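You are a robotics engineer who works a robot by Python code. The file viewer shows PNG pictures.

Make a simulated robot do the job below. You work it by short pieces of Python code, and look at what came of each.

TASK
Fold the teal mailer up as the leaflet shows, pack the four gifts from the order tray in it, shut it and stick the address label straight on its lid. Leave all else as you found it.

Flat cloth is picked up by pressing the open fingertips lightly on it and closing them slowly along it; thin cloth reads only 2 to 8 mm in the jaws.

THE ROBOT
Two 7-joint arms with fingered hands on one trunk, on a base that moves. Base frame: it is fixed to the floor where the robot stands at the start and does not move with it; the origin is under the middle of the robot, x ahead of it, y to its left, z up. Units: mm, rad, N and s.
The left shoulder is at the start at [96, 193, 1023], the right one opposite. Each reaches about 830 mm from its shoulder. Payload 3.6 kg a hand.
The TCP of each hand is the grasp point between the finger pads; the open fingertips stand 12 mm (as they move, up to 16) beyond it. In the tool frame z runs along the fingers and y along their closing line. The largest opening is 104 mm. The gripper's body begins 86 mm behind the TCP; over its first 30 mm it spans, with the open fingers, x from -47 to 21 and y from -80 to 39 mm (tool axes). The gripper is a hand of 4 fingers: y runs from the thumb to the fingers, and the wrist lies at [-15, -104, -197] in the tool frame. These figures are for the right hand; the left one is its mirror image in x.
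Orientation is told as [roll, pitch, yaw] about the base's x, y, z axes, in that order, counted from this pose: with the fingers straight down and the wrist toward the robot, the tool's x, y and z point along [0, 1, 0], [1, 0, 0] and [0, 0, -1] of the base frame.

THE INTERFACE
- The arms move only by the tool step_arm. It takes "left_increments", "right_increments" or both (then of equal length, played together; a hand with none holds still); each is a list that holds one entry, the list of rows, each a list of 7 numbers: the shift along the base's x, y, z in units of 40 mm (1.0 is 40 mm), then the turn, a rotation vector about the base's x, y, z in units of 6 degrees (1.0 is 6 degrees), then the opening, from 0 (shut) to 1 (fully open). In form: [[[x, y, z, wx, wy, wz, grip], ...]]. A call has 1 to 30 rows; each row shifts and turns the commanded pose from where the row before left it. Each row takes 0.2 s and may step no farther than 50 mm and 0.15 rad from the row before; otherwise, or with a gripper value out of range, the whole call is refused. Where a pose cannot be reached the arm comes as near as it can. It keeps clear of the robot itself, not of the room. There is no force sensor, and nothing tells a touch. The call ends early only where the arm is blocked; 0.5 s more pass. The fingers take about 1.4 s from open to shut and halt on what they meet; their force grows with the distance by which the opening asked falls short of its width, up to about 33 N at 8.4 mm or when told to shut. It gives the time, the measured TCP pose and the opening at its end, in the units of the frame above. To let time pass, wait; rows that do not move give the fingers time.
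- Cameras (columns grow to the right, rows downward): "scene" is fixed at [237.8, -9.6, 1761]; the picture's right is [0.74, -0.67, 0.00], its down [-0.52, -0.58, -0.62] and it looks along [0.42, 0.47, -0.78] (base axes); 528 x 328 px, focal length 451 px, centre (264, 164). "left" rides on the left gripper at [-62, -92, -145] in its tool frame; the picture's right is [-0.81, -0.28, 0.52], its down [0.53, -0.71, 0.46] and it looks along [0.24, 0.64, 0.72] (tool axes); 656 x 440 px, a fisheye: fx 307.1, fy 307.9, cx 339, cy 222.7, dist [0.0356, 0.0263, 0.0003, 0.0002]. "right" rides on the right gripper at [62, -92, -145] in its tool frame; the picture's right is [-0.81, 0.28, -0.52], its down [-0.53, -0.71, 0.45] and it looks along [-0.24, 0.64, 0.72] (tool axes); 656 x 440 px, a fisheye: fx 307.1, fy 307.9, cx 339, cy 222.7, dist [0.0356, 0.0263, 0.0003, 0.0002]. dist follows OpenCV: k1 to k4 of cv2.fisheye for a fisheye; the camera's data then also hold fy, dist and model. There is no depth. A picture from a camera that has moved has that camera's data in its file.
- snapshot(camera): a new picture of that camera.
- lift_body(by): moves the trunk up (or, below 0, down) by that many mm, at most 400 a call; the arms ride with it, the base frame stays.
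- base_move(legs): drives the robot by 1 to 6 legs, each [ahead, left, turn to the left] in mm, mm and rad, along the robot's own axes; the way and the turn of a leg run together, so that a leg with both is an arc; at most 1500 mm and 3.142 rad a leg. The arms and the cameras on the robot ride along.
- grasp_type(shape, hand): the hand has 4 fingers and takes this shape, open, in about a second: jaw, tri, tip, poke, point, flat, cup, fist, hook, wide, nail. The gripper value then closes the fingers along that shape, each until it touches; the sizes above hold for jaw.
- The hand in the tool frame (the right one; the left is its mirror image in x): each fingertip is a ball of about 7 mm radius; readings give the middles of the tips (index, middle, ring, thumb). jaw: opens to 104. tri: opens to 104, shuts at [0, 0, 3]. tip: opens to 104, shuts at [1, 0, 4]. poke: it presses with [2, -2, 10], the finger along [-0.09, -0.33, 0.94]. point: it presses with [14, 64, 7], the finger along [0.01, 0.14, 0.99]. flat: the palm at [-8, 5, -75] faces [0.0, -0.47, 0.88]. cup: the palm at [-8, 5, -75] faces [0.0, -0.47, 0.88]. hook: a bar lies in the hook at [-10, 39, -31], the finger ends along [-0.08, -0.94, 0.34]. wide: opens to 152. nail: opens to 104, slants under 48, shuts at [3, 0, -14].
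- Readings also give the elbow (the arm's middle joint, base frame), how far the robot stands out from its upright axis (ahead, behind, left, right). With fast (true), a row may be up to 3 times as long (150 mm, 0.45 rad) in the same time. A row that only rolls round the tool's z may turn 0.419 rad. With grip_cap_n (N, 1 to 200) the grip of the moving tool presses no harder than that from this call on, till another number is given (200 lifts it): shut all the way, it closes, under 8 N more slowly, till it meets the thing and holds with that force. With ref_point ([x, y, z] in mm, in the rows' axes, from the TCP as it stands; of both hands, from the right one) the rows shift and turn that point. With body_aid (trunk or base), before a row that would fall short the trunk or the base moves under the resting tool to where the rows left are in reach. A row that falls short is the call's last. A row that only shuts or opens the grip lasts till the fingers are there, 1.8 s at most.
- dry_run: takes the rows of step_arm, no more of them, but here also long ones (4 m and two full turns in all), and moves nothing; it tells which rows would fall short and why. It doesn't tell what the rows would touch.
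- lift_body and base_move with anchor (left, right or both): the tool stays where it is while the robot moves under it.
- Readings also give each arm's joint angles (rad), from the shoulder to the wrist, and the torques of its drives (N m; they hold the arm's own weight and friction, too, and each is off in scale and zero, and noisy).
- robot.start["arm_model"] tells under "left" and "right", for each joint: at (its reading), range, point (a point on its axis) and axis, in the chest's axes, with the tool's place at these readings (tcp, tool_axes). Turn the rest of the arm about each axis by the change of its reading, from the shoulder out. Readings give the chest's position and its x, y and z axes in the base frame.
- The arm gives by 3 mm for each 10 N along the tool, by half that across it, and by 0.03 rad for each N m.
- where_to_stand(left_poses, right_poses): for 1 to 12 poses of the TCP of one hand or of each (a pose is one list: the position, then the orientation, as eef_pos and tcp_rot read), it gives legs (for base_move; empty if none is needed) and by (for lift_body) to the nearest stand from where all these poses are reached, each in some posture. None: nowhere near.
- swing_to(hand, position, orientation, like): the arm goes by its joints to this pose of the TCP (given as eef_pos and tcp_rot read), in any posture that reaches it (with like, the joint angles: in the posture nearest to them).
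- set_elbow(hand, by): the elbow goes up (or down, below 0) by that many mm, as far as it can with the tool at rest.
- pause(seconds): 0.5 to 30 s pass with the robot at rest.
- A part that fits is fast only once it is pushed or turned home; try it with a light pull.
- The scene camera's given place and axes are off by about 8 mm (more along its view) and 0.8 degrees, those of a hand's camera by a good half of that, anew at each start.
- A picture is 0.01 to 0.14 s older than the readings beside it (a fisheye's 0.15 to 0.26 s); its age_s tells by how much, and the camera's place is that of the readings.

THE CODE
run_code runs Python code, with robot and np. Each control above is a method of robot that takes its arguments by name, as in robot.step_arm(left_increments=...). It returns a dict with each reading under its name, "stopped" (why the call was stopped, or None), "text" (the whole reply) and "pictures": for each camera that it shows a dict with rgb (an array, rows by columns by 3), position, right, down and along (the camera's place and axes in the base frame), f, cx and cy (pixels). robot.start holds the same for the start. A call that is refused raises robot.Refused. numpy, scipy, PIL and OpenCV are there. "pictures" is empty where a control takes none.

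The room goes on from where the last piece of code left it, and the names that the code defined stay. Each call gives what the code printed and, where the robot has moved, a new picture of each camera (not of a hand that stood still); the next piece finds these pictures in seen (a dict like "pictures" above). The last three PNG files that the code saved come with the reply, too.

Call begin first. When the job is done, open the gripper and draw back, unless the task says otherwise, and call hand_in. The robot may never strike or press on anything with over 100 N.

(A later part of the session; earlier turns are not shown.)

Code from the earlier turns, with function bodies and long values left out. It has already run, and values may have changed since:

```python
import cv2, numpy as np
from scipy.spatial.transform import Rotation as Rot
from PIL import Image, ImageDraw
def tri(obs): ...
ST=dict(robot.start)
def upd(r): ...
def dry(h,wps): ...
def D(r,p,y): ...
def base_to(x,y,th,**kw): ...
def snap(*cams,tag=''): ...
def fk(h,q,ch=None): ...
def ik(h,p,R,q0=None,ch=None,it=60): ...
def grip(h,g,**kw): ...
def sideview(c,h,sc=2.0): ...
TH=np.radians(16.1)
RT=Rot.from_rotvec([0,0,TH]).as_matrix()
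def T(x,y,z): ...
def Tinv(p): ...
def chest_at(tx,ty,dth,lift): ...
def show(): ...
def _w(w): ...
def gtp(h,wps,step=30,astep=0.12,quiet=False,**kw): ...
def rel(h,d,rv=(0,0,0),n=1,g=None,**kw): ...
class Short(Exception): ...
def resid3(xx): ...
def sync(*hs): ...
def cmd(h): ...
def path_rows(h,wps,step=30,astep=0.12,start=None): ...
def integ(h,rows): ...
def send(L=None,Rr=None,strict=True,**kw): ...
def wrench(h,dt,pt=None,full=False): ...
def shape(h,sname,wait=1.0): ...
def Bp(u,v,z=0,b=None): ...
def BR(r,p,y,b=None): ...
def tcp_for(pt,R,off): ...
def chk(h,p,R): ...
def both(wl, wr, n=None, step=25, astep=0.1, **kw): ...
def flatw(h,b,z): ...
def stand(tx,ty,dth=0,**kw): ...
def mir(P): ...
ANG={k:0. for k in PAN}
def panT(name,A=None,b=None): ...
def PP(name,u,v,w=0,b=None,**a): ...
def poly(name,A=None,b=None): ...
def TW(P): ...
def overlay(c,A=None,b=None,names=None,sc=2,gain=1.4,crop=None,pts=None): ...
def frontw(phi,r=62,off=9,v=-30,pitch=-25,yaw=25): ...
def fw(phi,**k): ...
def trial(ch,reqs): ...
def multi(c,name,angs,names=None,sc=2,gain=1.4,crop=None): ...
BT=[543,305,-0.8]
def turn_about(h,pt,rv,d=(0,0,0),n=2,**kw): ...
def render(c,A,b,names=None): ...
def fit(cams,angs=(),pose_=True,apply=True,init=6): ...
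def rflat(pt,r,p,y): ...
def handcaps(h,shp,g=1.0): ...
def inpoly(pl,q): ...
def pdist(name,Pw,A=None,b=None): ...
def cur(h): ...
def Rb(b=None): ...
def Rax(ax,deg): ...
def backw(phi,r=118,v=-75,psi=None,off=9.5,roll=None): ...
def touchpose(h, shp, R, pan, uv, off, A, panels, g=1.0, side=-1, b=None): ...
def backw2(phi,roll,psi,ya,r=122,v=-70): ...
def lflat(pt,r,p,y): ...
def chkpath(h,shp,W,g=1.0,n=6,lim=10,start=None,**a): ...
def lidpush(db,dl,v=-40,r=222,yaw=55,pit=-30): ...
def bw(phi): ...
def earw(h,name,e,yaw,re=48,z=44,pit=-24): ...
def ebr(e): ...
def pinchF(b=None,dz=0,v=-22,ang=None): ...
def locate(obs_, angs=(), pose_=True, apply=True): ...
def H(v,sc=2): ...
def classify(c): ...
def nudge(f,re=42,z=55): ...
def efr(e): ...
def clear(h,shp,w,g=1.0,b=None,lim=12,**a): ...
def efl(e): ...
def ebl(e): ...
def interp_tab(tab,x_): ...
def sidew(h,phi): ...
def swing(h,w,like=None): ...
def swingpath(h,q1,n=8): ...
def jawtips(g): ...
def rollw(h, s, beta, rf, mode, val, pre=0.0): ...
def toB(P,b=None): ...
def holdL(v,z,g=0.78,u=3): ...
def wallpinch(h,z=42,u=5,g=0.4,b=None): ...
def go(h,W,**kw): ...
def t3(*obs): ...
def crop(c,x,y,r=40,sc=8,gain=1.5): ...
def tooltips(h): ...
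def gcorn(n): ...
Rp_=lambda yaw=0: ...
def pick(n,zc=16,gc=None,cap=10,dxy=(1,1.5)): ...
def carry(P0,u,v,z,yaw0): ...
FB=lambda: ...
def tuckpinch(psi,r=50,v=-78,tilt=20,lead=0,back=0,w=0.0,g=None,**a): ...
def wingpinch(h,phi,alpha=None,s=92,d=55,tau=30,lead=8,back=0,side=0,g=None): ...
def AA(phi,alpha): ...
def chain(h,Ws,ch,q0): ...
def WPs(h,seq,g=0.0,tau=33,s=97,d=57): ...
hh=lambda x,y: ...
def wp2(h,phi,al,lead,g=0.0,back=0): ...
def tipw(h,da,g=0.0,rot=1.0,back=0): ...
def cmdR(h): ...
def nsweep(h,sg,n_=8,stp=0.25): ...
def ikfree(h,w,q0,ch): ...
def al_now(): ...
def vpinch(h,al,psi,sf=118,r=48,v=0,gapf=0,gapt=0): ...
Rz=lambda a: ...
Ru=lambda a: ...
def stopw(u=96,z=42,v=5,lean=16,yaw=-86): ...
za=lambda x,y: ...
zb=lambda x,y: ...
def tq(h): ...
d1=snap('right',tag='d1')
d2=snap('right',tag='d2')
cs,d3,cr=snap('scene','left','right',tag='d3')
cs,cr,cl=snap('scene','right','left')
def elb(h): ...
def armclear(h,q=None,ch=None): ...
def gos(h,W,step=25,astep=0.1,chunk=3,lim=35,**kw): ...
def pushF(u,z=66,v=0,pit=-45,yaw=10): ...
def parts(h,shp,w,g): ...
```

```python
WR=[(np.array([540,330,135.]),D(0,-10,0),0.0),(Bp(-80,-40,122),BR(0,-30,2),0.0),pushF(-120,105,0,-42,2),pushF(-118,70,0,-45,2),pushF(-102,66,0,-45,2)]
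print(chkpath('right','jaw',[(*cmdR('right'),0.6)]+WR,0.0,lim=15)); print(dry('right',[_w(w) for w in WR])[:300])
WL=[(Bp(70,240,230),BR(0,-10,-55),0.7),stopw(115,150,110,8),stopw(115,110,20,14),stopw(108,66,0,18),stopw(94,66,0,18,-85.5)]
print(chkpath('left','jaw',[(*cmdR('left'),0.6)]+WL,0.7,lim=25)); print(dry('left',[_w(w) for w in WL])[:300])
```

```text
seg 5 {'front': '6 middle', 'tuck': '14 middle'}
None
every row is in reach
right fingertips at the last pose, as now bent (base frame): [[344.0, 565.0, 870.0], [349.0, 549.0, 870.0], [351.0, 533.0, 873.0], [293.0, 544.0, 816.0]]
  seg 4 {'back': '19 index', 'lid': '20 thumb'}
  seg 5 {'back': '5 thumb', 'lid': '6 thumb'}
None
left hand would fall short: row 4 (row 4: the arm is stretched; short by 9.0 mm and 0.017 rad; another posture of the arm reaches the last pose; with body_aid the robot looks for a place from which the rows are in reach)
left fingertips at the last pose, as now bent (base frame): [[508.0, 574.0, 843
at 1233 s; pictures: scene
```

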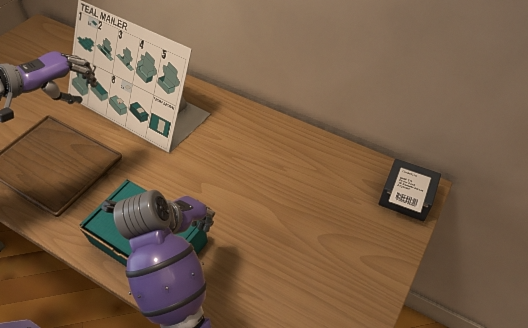

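```python
gos('right',WR[:4],step=20)
b_=T(120,415,0); base_to(b_[0],b_[1],TH,anchor='right'); sync('left'); print(cur('right')[0],cmd('right'))
WL=[(Bp(70,240,230),BR(0,-10,-55),0.7),stopw(112,150,110,8),stopw(110,110,20,12),stopw(104,66,0,17),stopw(94,66,0,18,-85.5)]
gos('left',WL,step=20)
gos('right',WR[4:],step=8)
robot.pause(seconds=0.6); cs,cr,cl=snap('scene','right','left')
overlay(cr,names=['front'],sc=2,gain=1.5).save('/tmp/b.png'); overlay(cl,names=['back'],sc=2,gain=1.5).save('/tmp/c.png')
```

```text
right at [441.5 443.7  71.3] err [-0.4  2.9  1.3] elbow [197. 137. 125.] minclear 132 {'box': 145, 'table': 142, 'tray': 297, 'leaflet': 500, 'disp': 695} [ 0.5  0.3 -1.4  2.  -1.3 -1.5  1.4]
base [4.8, 430.0, 0.282] [615.0, 260.0, 536.0, 331.0]
[440.  442.7  70.5] (array([442. , 440.7,  70. ]), array([  0. , -45. ,  -0.2]))
left at [653.3 431.7  66.8] err [-0.5 -1.   0.8] elbow [457. 643. 285.] minclear 37 {'box': 88, 'table': 162, 'tray': 166, 'leaflet': 45, 'disp': 511} [ 1.5  0.2 -1.   0.8  1.5 -1.5 -1. ]
right at [456.9 443.   65.8] err [-1.1  2.8 -0.2] elbow [210. 140. 128.] minclear 143 {'box': 129, 'table': 127, 'tray': 285, 'leaflet': 485, 'disp': 683} [ 0.5  0.4 -1.4  2.  -1.3 -1.5  1.4]
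at 1252 s; pictures: scene, right, left, b.png, c.png
```

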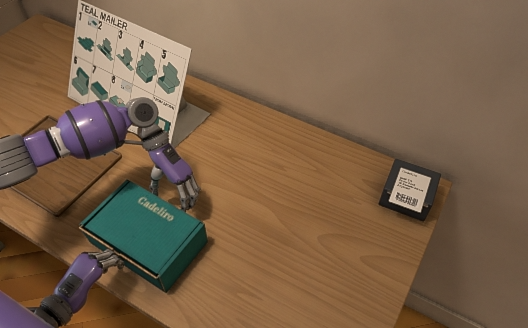

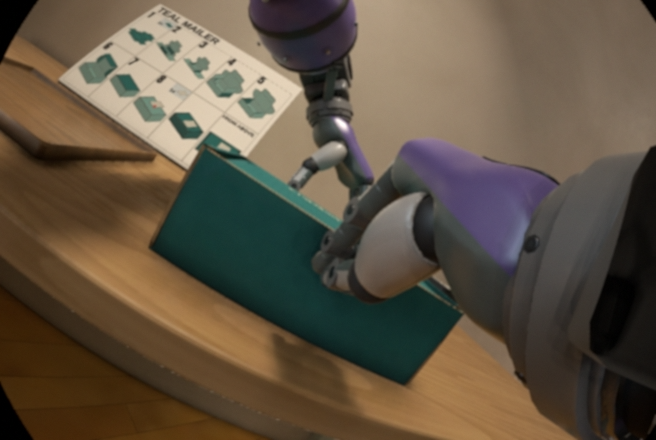

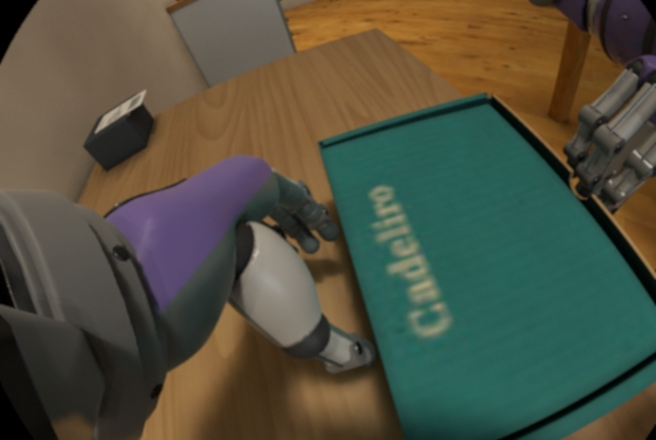

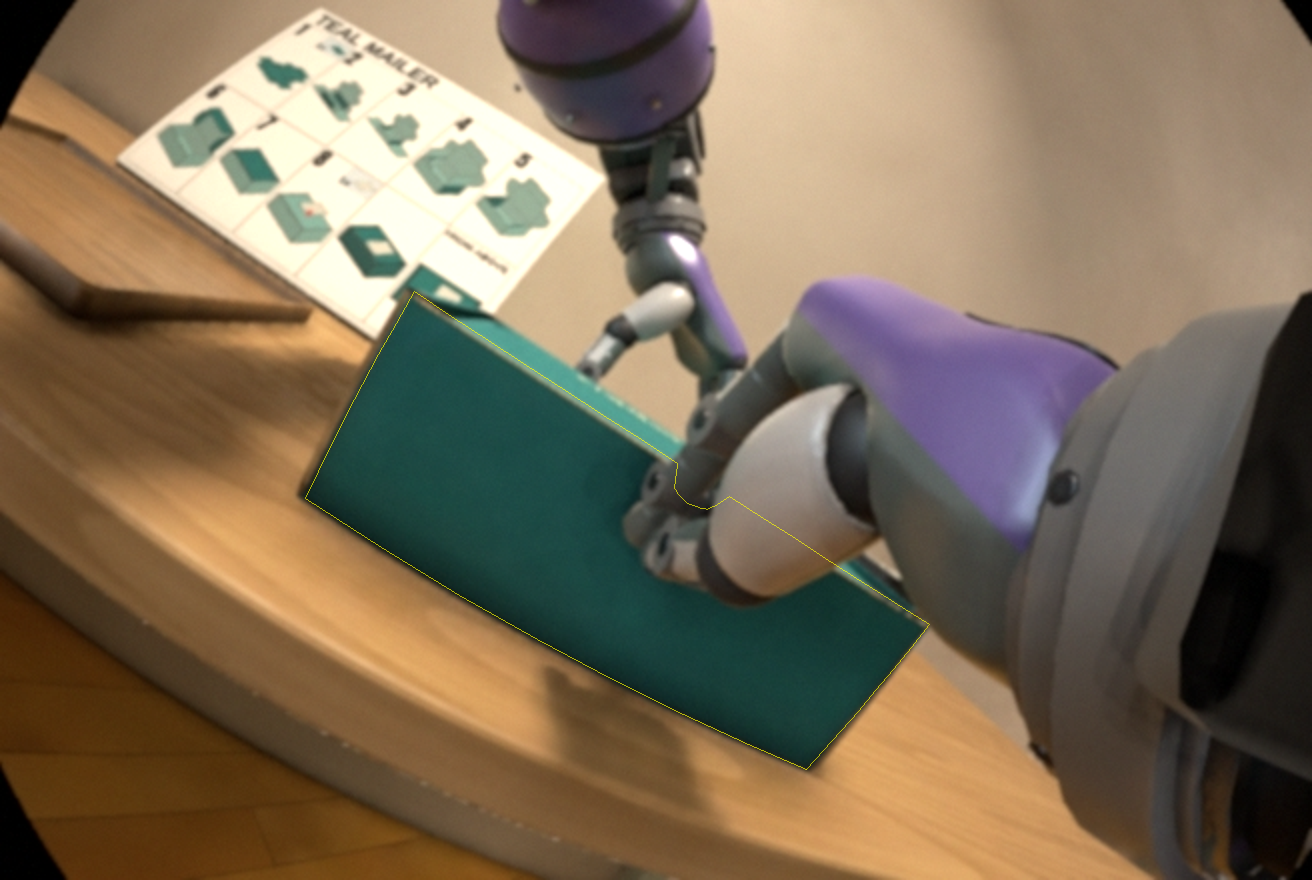

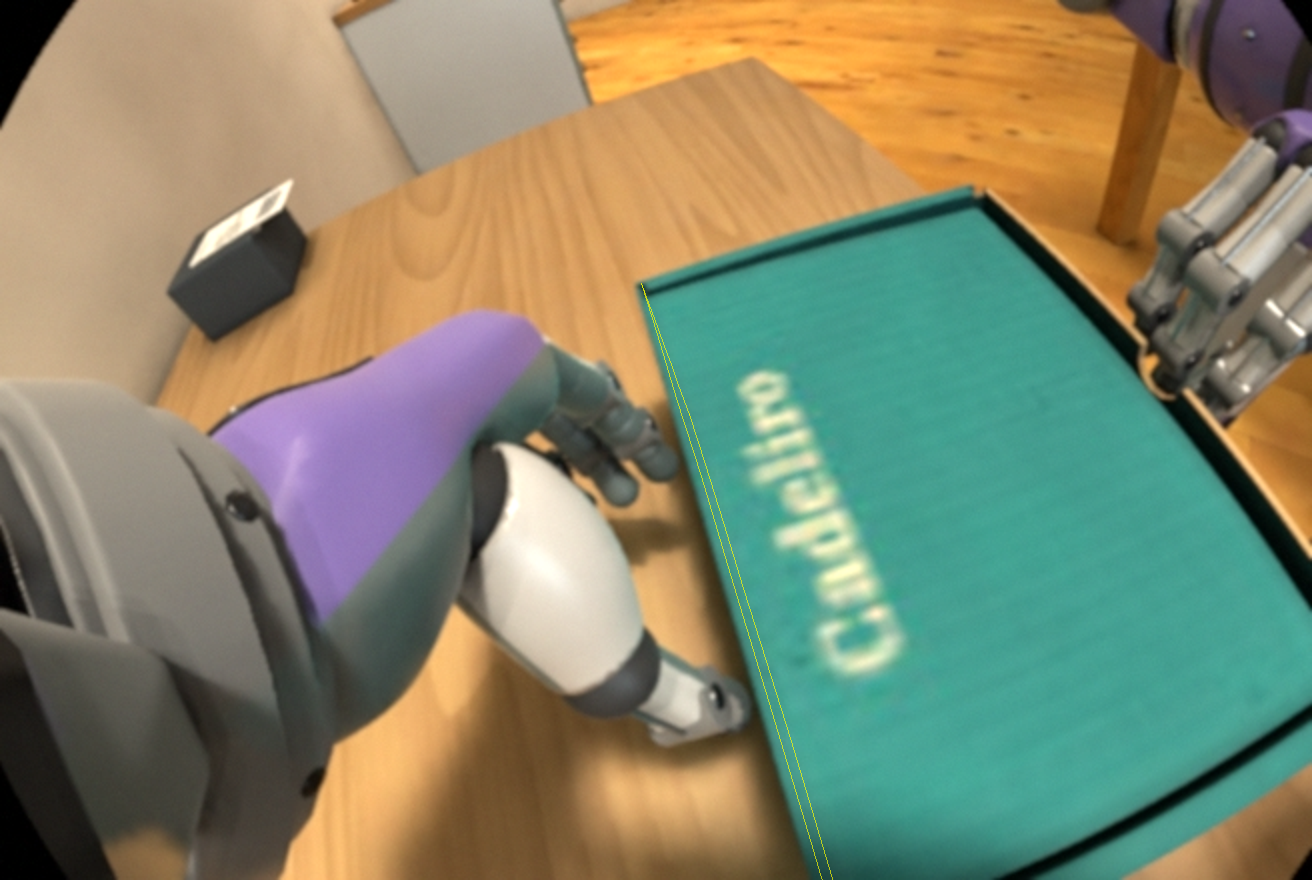

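```python
go('left',[stopw(90,66,0,18,-85.5)],step=3)
ims=[]
for u in (-97,-93,-90,-87):
    go('right',[pushF(u,66,0,-45,2)],step=2.5,quiet=True); upd(robot.pause(seconds=0.6))
    print(u,cur('right')[0]-cmd('right')[0],cur('left')[0]-cmd('left')[0],ST['right_joint torques'],ST['left_joint torques'])
    c=snap('left'); ims.append(overlay(c,names=[],sc=2,gain=1.5,crop=(300,70,656,380)))
I=Image.new('RGB',(ims[0].width*2,ims[0].height*2))
for i,m in enumerate(ims): I.paste(m,((i%2)*m.width,(i//2)*m.height))
I.save('/tmp/c.png')
```

```text
left at [650.9 433.   65.7] err [ 1.1  0.1 -0.3] aerr 0.3 w 72.9
-97 [-1.6  3.4 -1.1] [ 1.   0.2 -0.4] [2.5, -0.7, 1.89, 6.3, -0.76, -0.07, 0.08] [15.94, 0.24, 3.32, 2.99, 0.66, -0.12, -0.01]
-93 [-1.6  3.7 -0.1] [ 1.1  0.2 -0.2] [2.93, -0.83, 2.44, 6.31, -0.81, -0.06, 0.08] [15.9, -0.55, 3.12, 3.23, 0.72, -0.32, 0.01]
-90 [-2.5  2.6  0.2] [ 1.1  0.2 -0.2] [2.83, -0.22, 2.34, 6.05, -0.71, -0.18, 0.06] [15.54, -0.02, 2.87, 3.21, 0.73, -0.32, -0.02]
-87 [-2.4  2.2  0.1] [ 1.1  0.1 -0.2] [3.04, -0.46, 2.51, 5.3, -0.45, -0.31, 0.06] [15.36, 0.04, 2.94, 3.35, 0.75, -0.42, 0.04]
at 1258 s; pictures: scene, right, left, c.png
```

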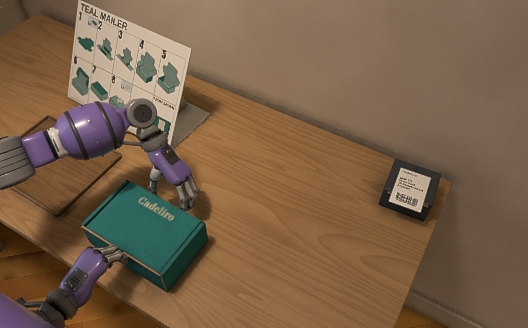

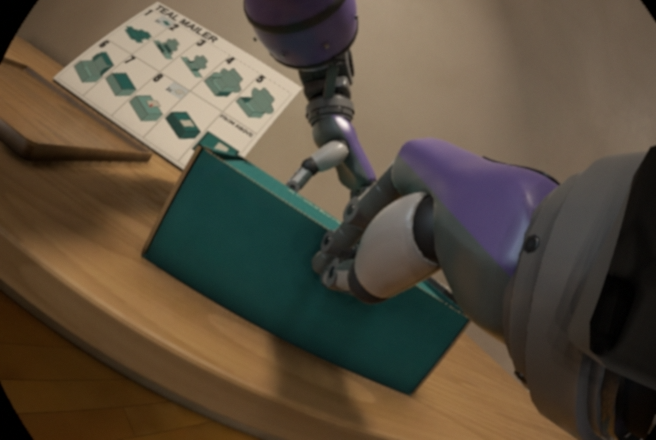

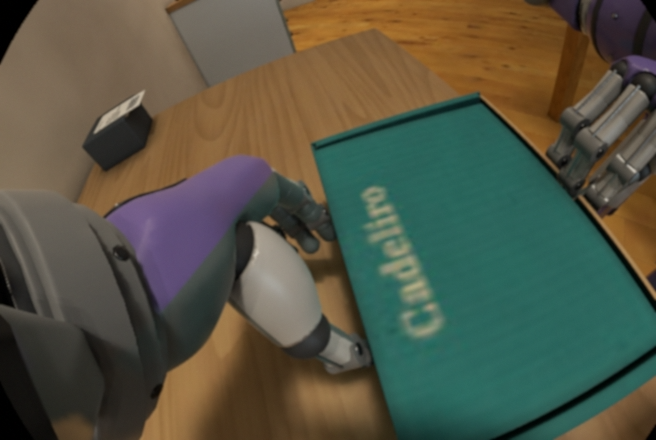

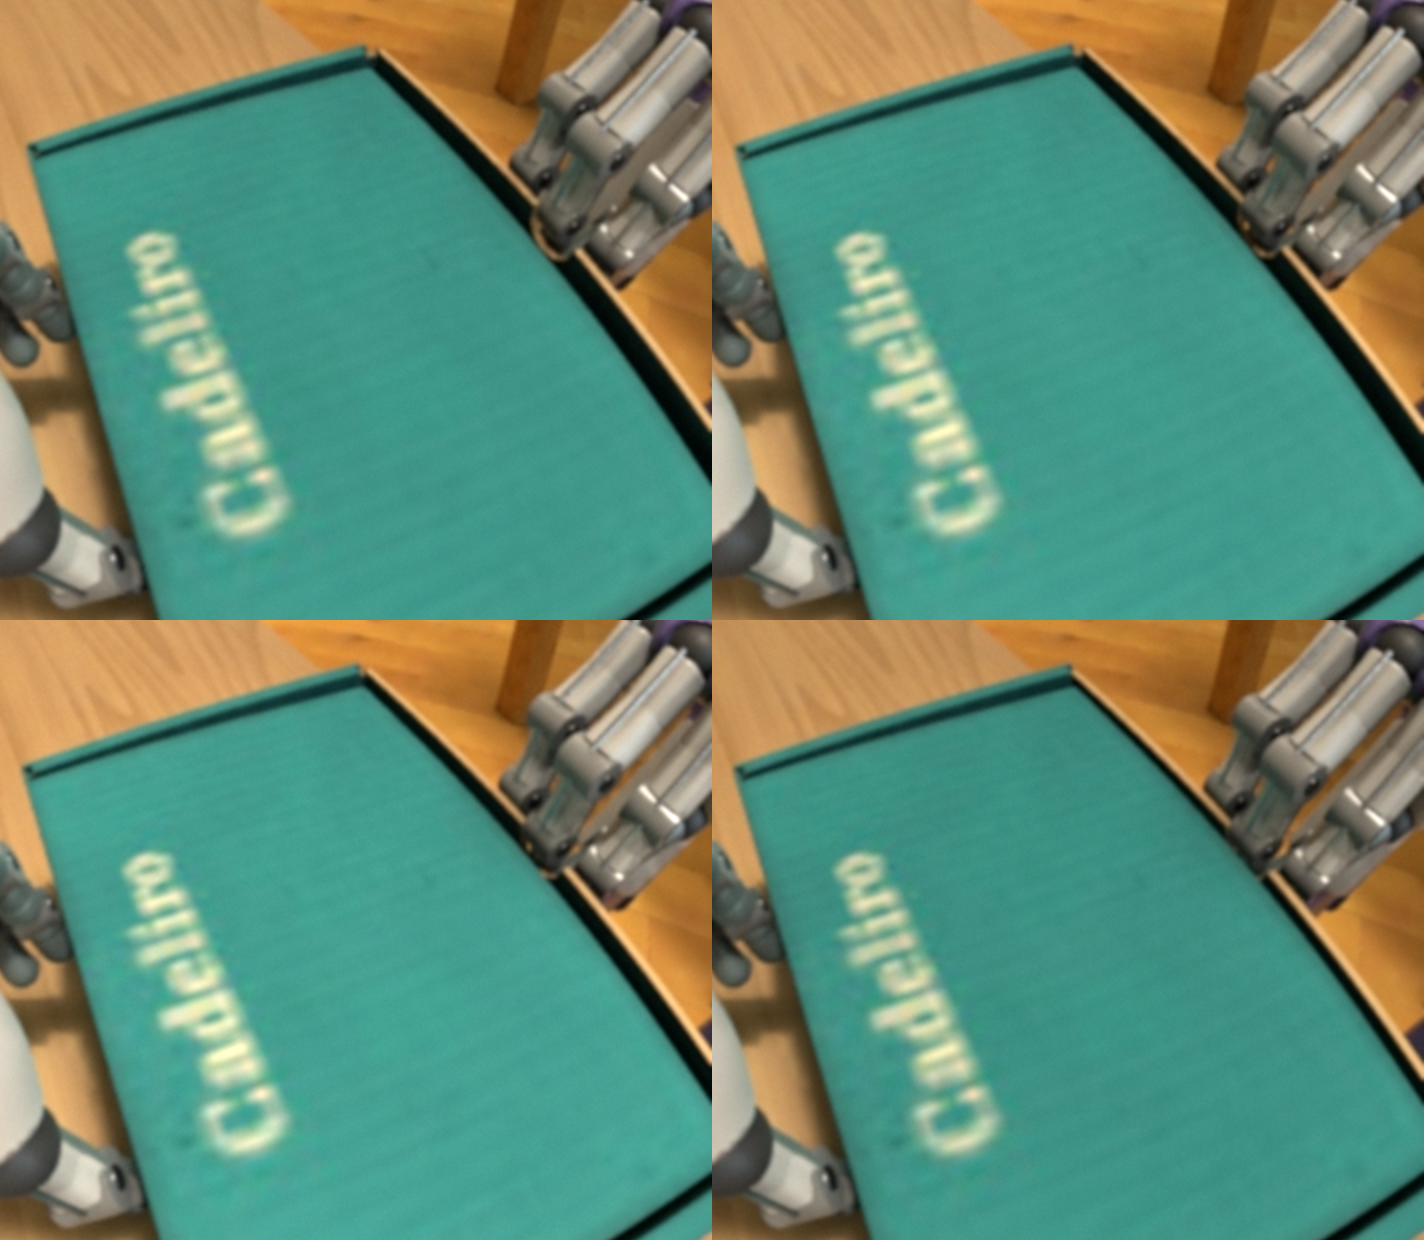

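```python
ims=[]
go('right',[pushF(-85,66,0,-45,2)],step=2.5,quiet=True); upd(robot.pause(seconds=6))
print(cur('right')[0]-cmd('right')[0],cur('left')[0]-cmd('left')[0],ST['right_joint torques'],ST['left_joint torques'])
c=snap('left'); ims.append(overlay(c,names=[],sc=2,gain=1.5,crop=(300,70,656,380)))
go('right',[pushF(-105,66,0,-45,2)],step=4,quiet=True); upd(robot.pause(seconds=3))
c=snap('left'); ims.append(overlay(c,names=[],sc=2,gain=1.5,crop=(300,70,656,380)))
I=Image.new('RGB',(ims[0].width*2,ims[0].height))
for i,m in enumerate(ims): I.paste(m,((i%2)*m.width,(i//2)*m.height))
I.save('/tmp/c.png')
cs=snap('scene'); overlay(cs,names=[],sc=5,gain=1.2,crop=(60,150,260,310)).save('/tmp/a.png')
```

```text
[-0.5  2.6  1.1] [ 1.2  0.2 -0.2] [3.23, -0.5, 2.91, 5.51, -0.55, -0.16, 0.06] [15.3, -0.25, 2.94, 3.35, 0.85, -0.57, -0.01]
at 1269 s; pictures: scene, right, c.png, a.png
```

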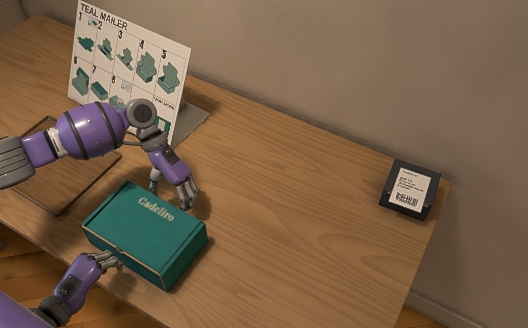

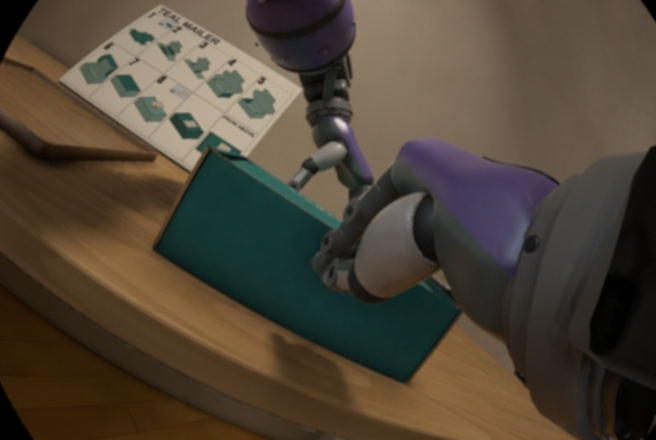

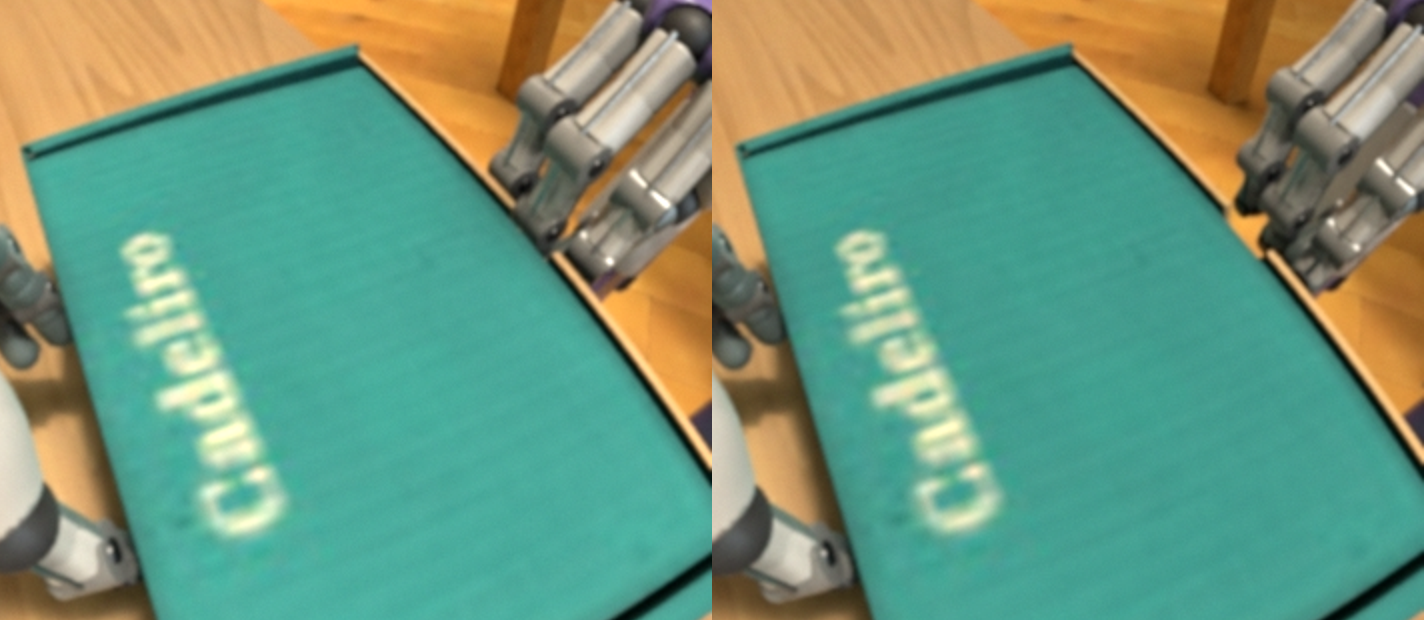

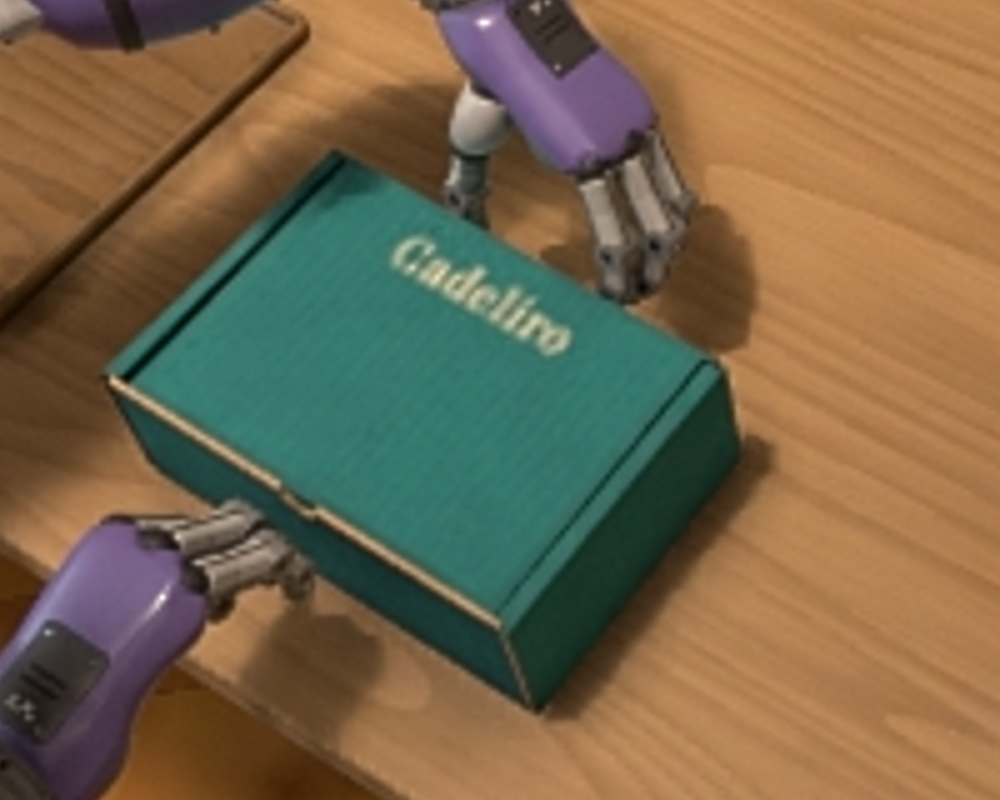

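```python
ANG['front']=90.5; ANG['back']=89.5
gos('left',[stopw(100,66,0,17),stopw(108,110,20,12),stopw(110,150,110,8),(Bp(70,240,230),BR(0,-10,-55),0.7)],step=20)
gos('right',[pushF(-118,70,0,-45,2),pushF(-115,110,-10,-40,2),(Bp(-70,-50,128),BR(0,-28,2),0.0),(np.array([570,300,150.]),D(0,-10,0),0.0),(np.array([680,200,220.]),D(0,-25,0),0.0)],step=20)
robot.pause(seconds=0.5); cs=snap('scene'); fit([cs],[],apply=True)
ims=[crop(d1,258,255,80,5,1.3),crop(d2,245,250,80,5,1.3)]
I=Image.new('RGB',(1600,800)); [I.paste(m,(i*800,0)) for i,m in enumerate(ims)]; I.save('/tmp/a.png')
ims=[crop(d3,455,238,80,5,1.5),crop(cs,410,188,40,10,1.2)]
I=Image.new('RGB',(1600,800)); [I.paste(m,(i*800,0)) for i,m in enumerate(ims)]; I.save('/tmp/b.png')
```

```text
left at [636.7 673.3 230.4] err [-2.2 -0.1  0.4] elbow [308. 875. 331.] minclear 40 {'box': 295, 'table': 279, 'tray': 262, 'leaflet': 171, 'disp': 831} [ 1.2  1.1 -0.6  1.7  1.7 -1.2 -0.6]
right at [678.8 201.6 220. ] err [-1.2  1.6  0. ] elbow [305.  15. 227.] minclear 128 {'box': 221, 'table': 189, 'tray': 522, 'leaflet': 417, 'disp': 457} [ 0.9  0.8 -0.4  2.2  0.3 -1.3  0.7]
fit [560.6 434.   -1.7] {} cost 568 -> 543
at 1288 s; pictures: scene, right, left, a.png, b.png
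```

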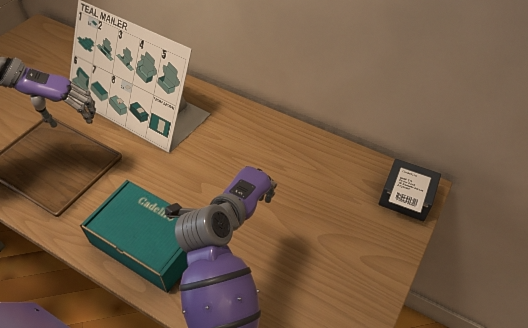

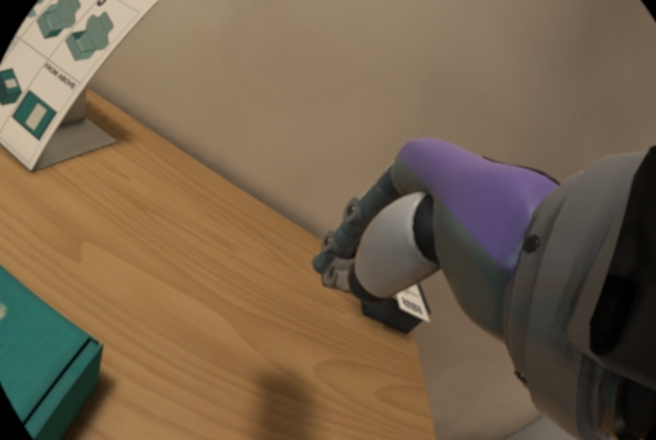

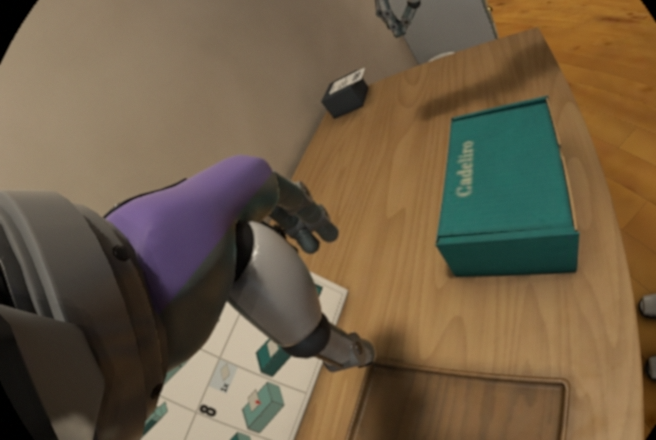

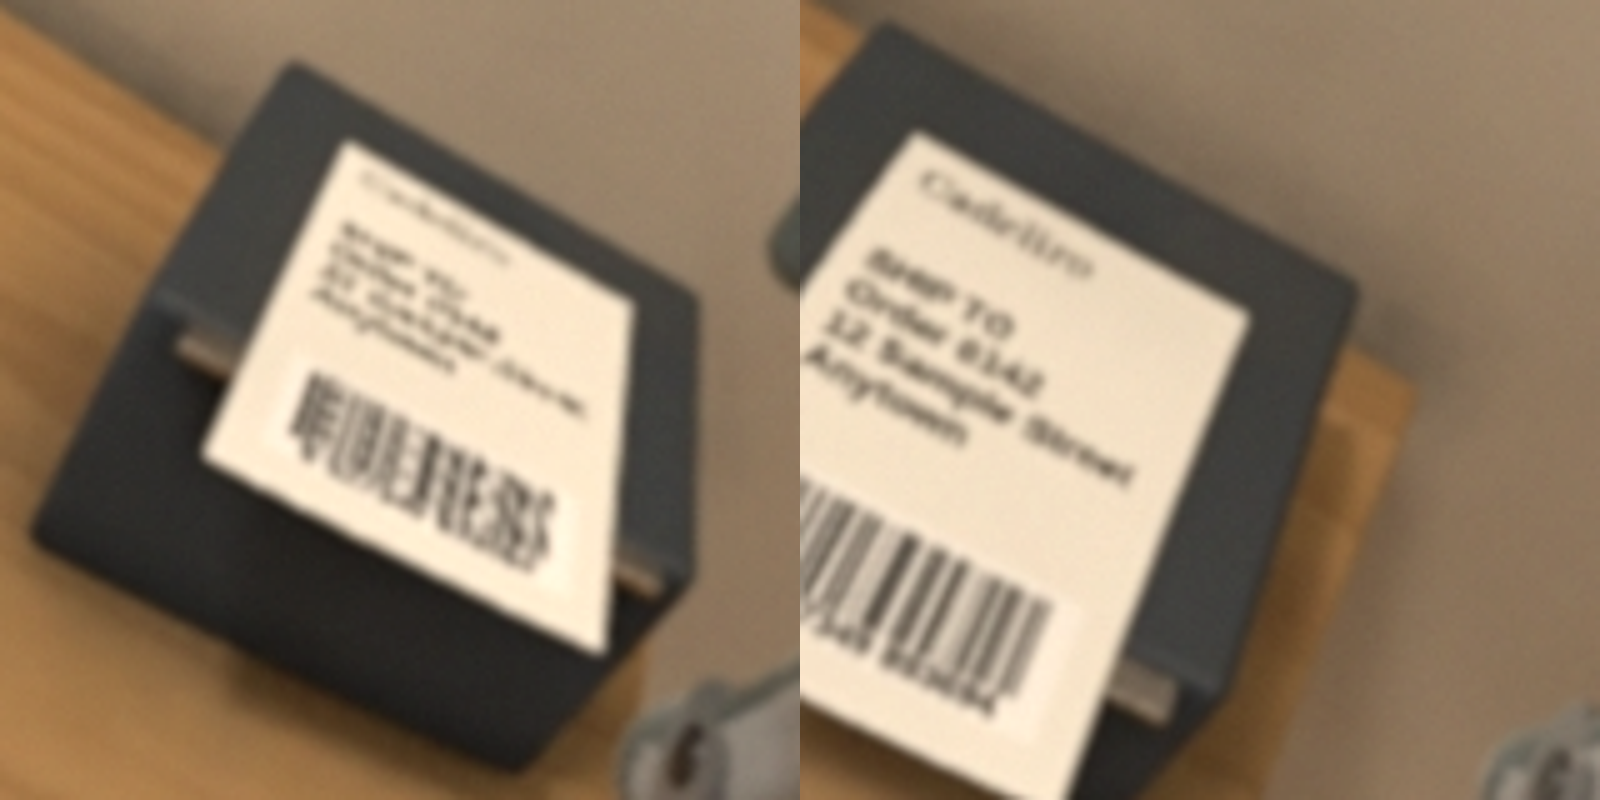

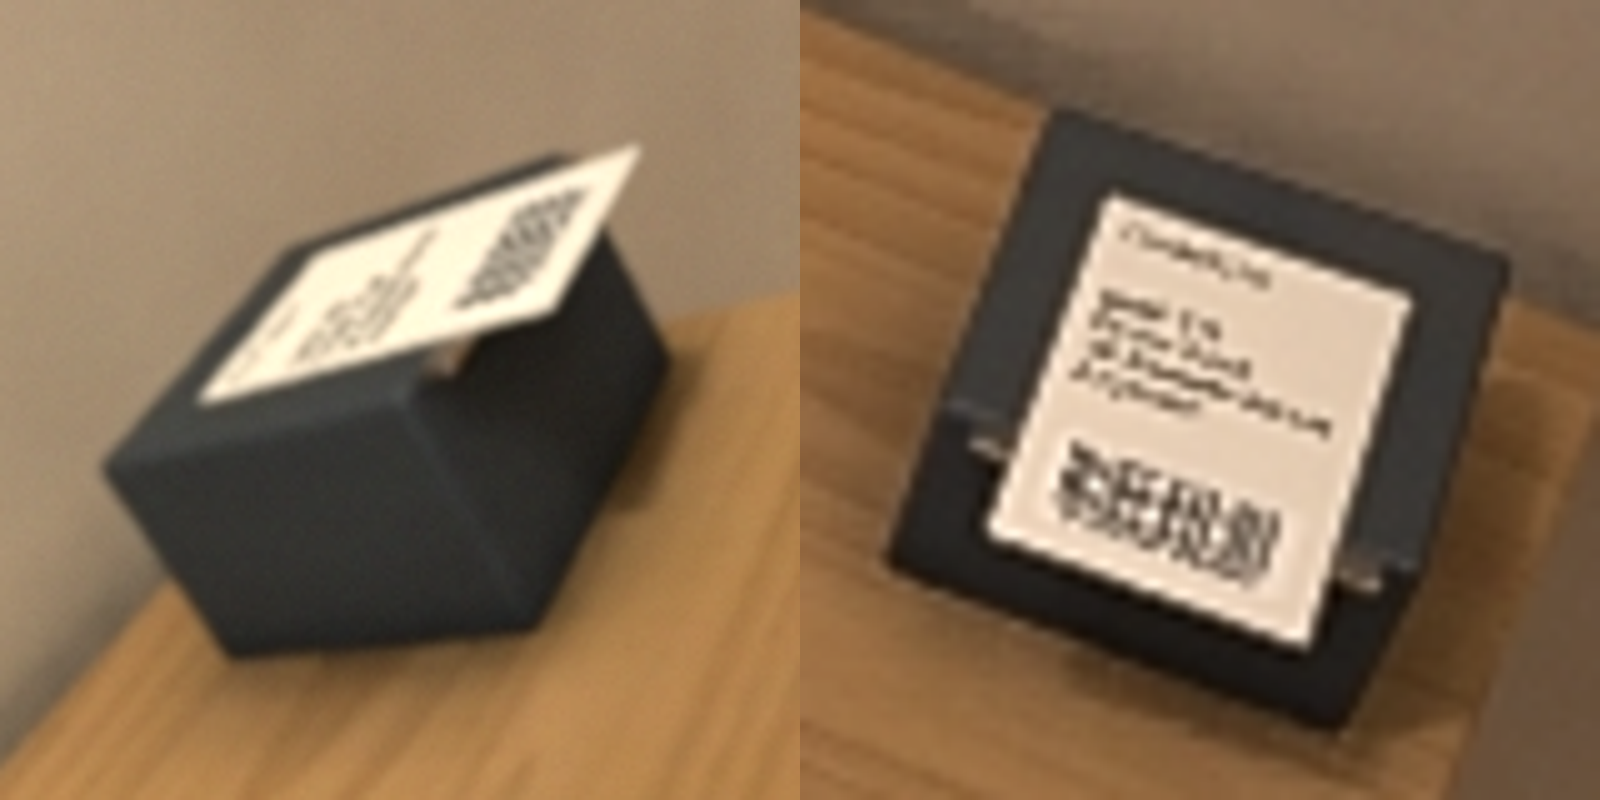

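```python
def cp(x0,y0,r,sc,off=0): return lambda X,Y:((X-off+0.5)/sc-0.5+x0-r,(Y+0.5)/sc-0.5+y0-r)
a1,a2,a3,a4=cp(258,255,80,5),cp(245,250,80,5,800),cp(455,238,80,5),cp(410,188,40,10,800)
def TR(*o):
    P,e=tri([(c,*f(x,y)) for c,f,x,y in o]); return Tinv(P),e
LB={}
LB['BL']=TR((d1,a1,345,138),(d2,a2,914,127),(d3,a3,195,406),(cs,a4,1110,190))
LB['BR']=TR((d1,a1,636,302),(d2,a2,1253,315),(d3,a3,320,252),(cs,a4,1415,295))
LB['FL']=TR((d1,a1,199,458),(d3,a3,553,311),(cs,a4,984,535))
LB['FR']=TR((d1,a1,608,657),(d3,a3,643,142),(cs,a4,1308,650))
for k,v in LB.items(): print(k,v)
print('top FL',TR((d1,a1,152,300),(d3,a3,405,395),(cs,a4,943,408)))
print('top BL',TR((d1,a1,290,60),(d2,a2,885,20),(d3,a3,102,465),(cs,a4,1055,108)))
print('top FR',TR((d1,a1,697,575),(d2,a2,1222,692),(cs,a4,1420,570)))
print('top BR',TR((d1,a1,698,297),(d2,a2,1360,285),(cs,a4,1510,258)))
print('bot FL',TR((d1,a1,30,540),(d3,a3,535,630),(cs,a4,885,568)))
print('bot FR',TR((d1,a1,520,775),(d3,a3,675,362),(cs,a4,1342,732)))
print('bar L',TR((d1,a1,175,348),(d3,a3,448,375),(cs,a4,968,448)))
print('bar R',TR((d1,a1,660,590),(d2,a2,1168,718),(cs,a4,1378,587)))
P={k:v[0] for k,v in LB.items()}
print(np.linalg.norm(P['BL']-P['BR']),np.linalg.norm(P['FL']-P['FR']),np.linalg.norm(P['BL']-P['FL']),np.linalg.norm(P['BR']-P['FR']))
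```

```text
BL (array([1032.3,  -14.1,   74.5]), [1.0, 1.1, 0.6, 0.4])
BR (array([1037.4,  -91.5,   76. ]), [1.1, 1.4, 0.7, 0.5])
FL (array([916.5, -24.5,  74. ]), [1.6, 0.2, 0.5])
FR (array([ 923.5, -101.8,   75.1]), [1.3, 0.4, 0.4])
top FL (array([948.1,  -2.3,  72.6]), [1.2, 0.1, 0.4])
top BL (array([1053.7,    7.6,   72.9]), [0.4, 1.1, 0.1, 0.4])
top FR (array([ 956. , -117.1,   77.5]), [0.3, 0.7, 0.2])
top BR (array([1062.9, -108.4,   74.3]), [0.2, 1.1, 0.4])
bot FL (array([949.2,  -1.7,   1.3]), [1.1, 0.2, 0.4])
bot FR (array([ 960.9, -118.9,   -0.2]), [1.2, 1.2, 0.3])
bar L (array([941.6, -11.1,  70.8]), [1.1, 0.2, 0.3])
bar R (array([ 946.9, -110.4,   76.8]), [0.5, 1.2, 0.2])
77.50764097514197 77.58641885354623 116.26462590082559 114.27899220677682
at 1288 s; pictures: none, as the robot has not moved
```

```python
F0=np.array([[0,0,1],[-1,0,0],[0,-1,0]],float)
def flipR(s=0,psi=0,roll=0): return Rot.from_euler('xyz',[roll,s,psi],degrees=True).as_matrix()@F0
print(flipR(0,0))
wd=(np.array([932,-62,75.]),flipR(0,5),0.3); wb=(np.array([513,415,112.]),flipR(17,-2),0)
for nm_,w,chs in (('disp',wd,[(140,130,100),(150,130,60),(150,150,120)]),('box',wb,[(100,430,190),(80,430,190),(100,470,190)])):
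    for b in chs:
        ch=chest_at(b[0],b[1],0,b[2])
        for seed in ([1.3,0.8,-0.6,1.6,0.6,-1.1,-2.3],[1.6,0.8,-1.2,1.6,1.5,-1.1,-2.0],[1.3,0.5,-0.3,1.6,-0.5,-1.1,2.6]):
            q,e,a=ik('right',*_w(w)[:2],seed,ch); print(nm_,b,np.round(q,2).tolist(),round(e),round(a),armclear('right',q,ch))
```

```text
[[ 0.  0.  1.]
 [-1.  0.  0.]
 [ 0. -1.  0.]]
disp (140, 130, 100) [1.45, 0.43, -0.86, 1.13, 0.45, -0.79, -2.61] 0 0 {'box': 337, 'table': 98, 'tray': 696, 'leaflet': 583, 'disp': 138}
disp (140, 130, 100) [1.7, 0.54, -1.39, 1.13, 0.6, -0.65, -2.26] 0 0 {'box': 342, 'table': 98, 'tray': 696, 'leaflet': 583, 'disp': 138}
disp (140, 130, 100) [1.25, -0.04, 0.08, 1.13, 0.05, -0.93, 2.97] 0 0 {'box': 292, 'table': 58, 'tray': 664, 'leaflet': 578, 'disp': 138}
disp (150, 130, 60) [1.49, 0.49, -0.82, 1.32, 0.46, -0.93, -2.58] 0 0 {'box': 339, 'table': 77, 'tray': 696, 'leaflet': 583, 'disp': 138}
disp (150, 130, 60) [1.79, 0.62, -1.37, 1.31, 0.61, -0.77, -2.23] 0 0 {'box': 342, 'table': 98, 'tray': 696, 'leaflet': 583, 'disp': 138}
disp (150, 130, 60) [1.28, -0.06, 0.08, 1.32, 0.04, -1.1, 2.98] 0 0 {'box': 286, 'table': 13, 'tray': 655, 'leaflet': 577, 'disp': 138}
disp (150, 150, 120) [1.39, 0.46, -0.86, 1.12, 0.47, -0.73, -2.62] 0 0 {'box': 337, 'table': 98, 'tray': 696, 'leaflet': 583, 'disp': 138}
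disp (150, 150, 120) [1.63, 0.57, -1.38, 1.12, 0.58, -0.6, -2.27] 0 0 {'box': 342, 'table': 98, 'tray': 696, 'leaflet': 583, 'disp': 138}
disp (150, 150, 120) [1.2, 0.0, 0.08, 1.12, 0.11, -0.9, 2.94] 0 0 {'box': 287, 'table': 65, 'tray': 660, 'leaflet': 577, 'disp': 138}
box (100, 430, 190) [0.93, 0.32, -1.24, 2.22, -0.02, -1.9, -1.86] 0 0 {'box': 101, 'table': 129, 'tray': 280, 'leaflet': 397, 'disp': 585}
box (100, 430, 190) [1.49, 0.36, -1.74, 2.22, 0.38, -1.79, -1.29] 0 0 {'box': 112, 'table': 180, 'tray': 280, 'leaflet': 397, 'disp': 512}
box (100, 430, 190) [0.03, -0.38, -0.41, 2.34, -0.44, -1.38, 2.98] 19 13 {'box': 111, 'table': 175, 'tray': 315, 'leaflet': 421, 'disp': 649}
box (80, 430, 190) [0.96, 0.32, -1.21, 2.17, 0.02, -1.86, -1.88] 0 0 {'box': 109, 'table': 139, 'tray': 280, 'leaflet': 397, 'disp': 598}
box (80, 430, 190) [1.51, 0.37, -1.73, 2.17, 0.41, -1.74, -1.32] 0 0 {'box': 111, 'table': 180, 'tray': 280, 'leaflet': 397, 'disp': 529}
box (80, 430, 190) [0.11, -0.38, -0.37, 2.29, -0.42, -1.4, 2.98] 20 13 {'box': 111, 'table': 175, 'tray': 315, 'leaflet': 421, 'disp': 649}
box (100, 470, 190) [0.89, 0.45, -1.19, 2.31, 0.01, -1.85, -1.88] 0 0 {'box': 111, 'table': 141, 'tray': 280, 'leaflet': 397, 'disp': 600}
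box (100, 470, 190) [1.46, 0.51, -1.73, 2.31, 0.34, -1.76, -1.34] 0 0 {'box': 112, 'table': 180, 'tray': 280, 'leaflet': 397, 'disp': 527}
box (100, 470, 190) [0.05, -0.38, -0.34, 2.38, -0.43, -1.42, 2.98] 13 8 {'box': 112, 'table': 178, 'tray': 303, 'leaflet': 412, 'disp': 656}
at 1288 s; pictures: none, as the robot has not moved
```

```python
gos('left',[(np.array([680,660,310.]),D(0,-25,-15),0.3)])
shape('right','tri')
tgt=(np.array([730,180,190.]),flipR(5,0),1.0)
q,e,a=ik('right',*_w(tgt)[:2],[1.5,0.7,-1.1,1.9,0.6,-1.1,-2.3]); print(np.round(q,2),e,a); 
q0=np.array(ST['right_joint angles'])
for t in np.linspace(0,1,8):
    qq=q0+(q-q0)*t; p,R,pts,_=fk('right',qq); print(Tinv(p),armclear('right',qq),clear('right','tri',(Tinv(p),RT.T@R),1.0,lim=80))
```

```text
left at [680.4 660.5 311.8] err [0.4 0.5 1.8] elbow [296. 885. 343.] minclear 172 {'box': 313, 'table': 292, 'tray': 289, 'leaflet': 224, 'disp': 821} [ 1.2  1.1 -0.5  2.1  0.9 -1.   0.6]
[ 1.3  0.9 -1.1  2.   0.5 -1.1 -2.1] 0.005309233014861373 0.0018113433655120225
[677.7 202.8 218. ] {'box': 218, 'table': 189, 'tray': 521, 'leaflet': 417, 'disp': 457} {}
[679.6 198.2 206. ] {'box': 209, 'table': 194, 'tray': 510, 'leaflet': 406, 'disp': 452} {}
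[684.9 190.3 199.2] {'box': 201, 'table': 201, 'tray': 502, 'leaflet': 397, 'disp': 447} {}
[693.2 182.6 197. ] {'box': 193, 'table': 208, 'tray': 495, 'leaflet': 391, 'disp': 441} {}
[703.5 177.2 197.4] {'box': 185, 'table': 215, 'tray': 490, 'leaflet': 387, 'disp': 433} {}
[714.3 175.5 197.9] {'box': 178, 'table': 222, 'tray': 487, 'leaflet': 386, 'disp': 426} {}
[723.7 177.  196.1] {'box': 172, 'table': 228, 'tray': 486, 'leaflet': 387, 'disp': 417} {}
[730. 180. 190.] {'box': 168, 'table': 226, 'tray': 488, 'leaflet': 391, 'disp': 408} {}
at 1292 s; pictures: scene, right, left
```

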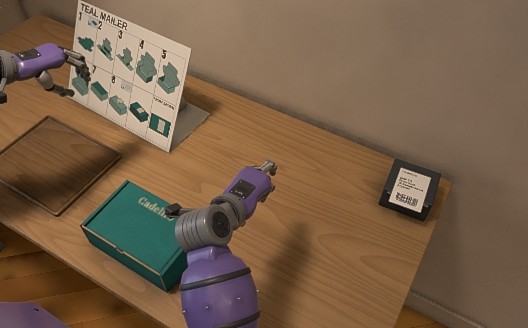

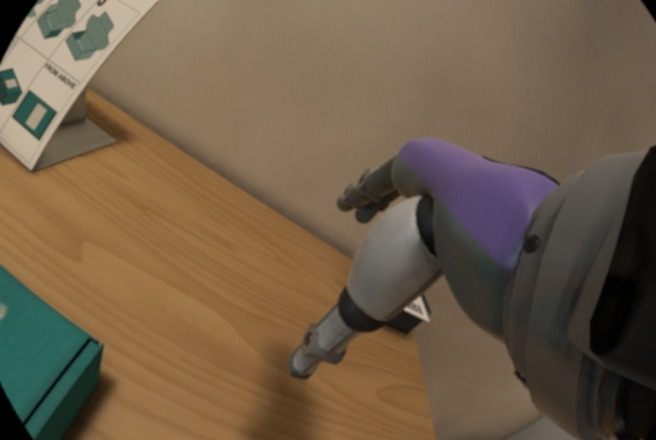

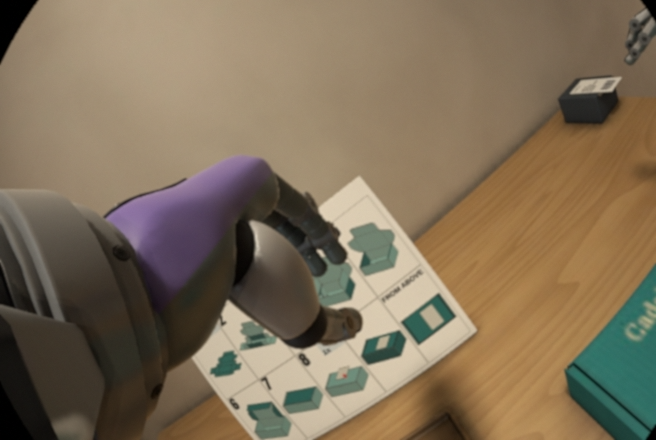

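```python
swing('right',tgt,like=q)
for g in (0.3,0.15,0.0):
    grip('right',g,grip_cap_n=12); upd(robot.pause(seconds=0.5)); print(g,ST['right_width'],np.round(tooltips('right'),1).tolist())
gos('left',[(np.array([700,430,260.]),D(0,-35,-55),0.0),(np.array([720,340,215.]),D(0,-45,-65),0.0)])
robot.pause(seconds=0.5); cs,cr,cl=snap('scene','right','left')
sideview(cl,'right',4).save('/tmp/a.png'); overlay(cl,names=[],sc=2,gain=1.4).save('/tmp/c.png')
```

```text
swing right [730.3 180.7 188.3] err [ 0.3  0.7 -1.7] [1.3, 0.95, -1.09, 1.97, 0.46, -1.13, -2.08]
0.3 30.6 [[7.7, 22.9, 4.7], [-9.3, 23.2, 3.5], [-25.6, -6.7, -54.9], [-0.1, -22.8, 2.6]]
0.15 15.5 [[9.0, 14.3, 3.9], [-9.1, 15.5, 3.7], [-24.8, -6.3, -55.4], [-0.7, -15.4, 3.1]]
0.0 0.1 [[9.5, 4.9, 3.4], [-10.5, 3.2, 3.2], [-25.3, -7.1, -60.5], [-0.4, -1.8, 2.0]]
left at [720.1 340.  216.1] err [0.1 0.  1.1] elbow [408. 701. 233.] minclear 123 {'box': 106, 'table': 164, 'tray': 133, 'leaflet': 119, 'disp': 542} [ 1.2  0.4 -0.8  1.4  1.7 -0.6 -0.9]
at 1307 s; pictures: scene, right, left, a.png, c.png
```

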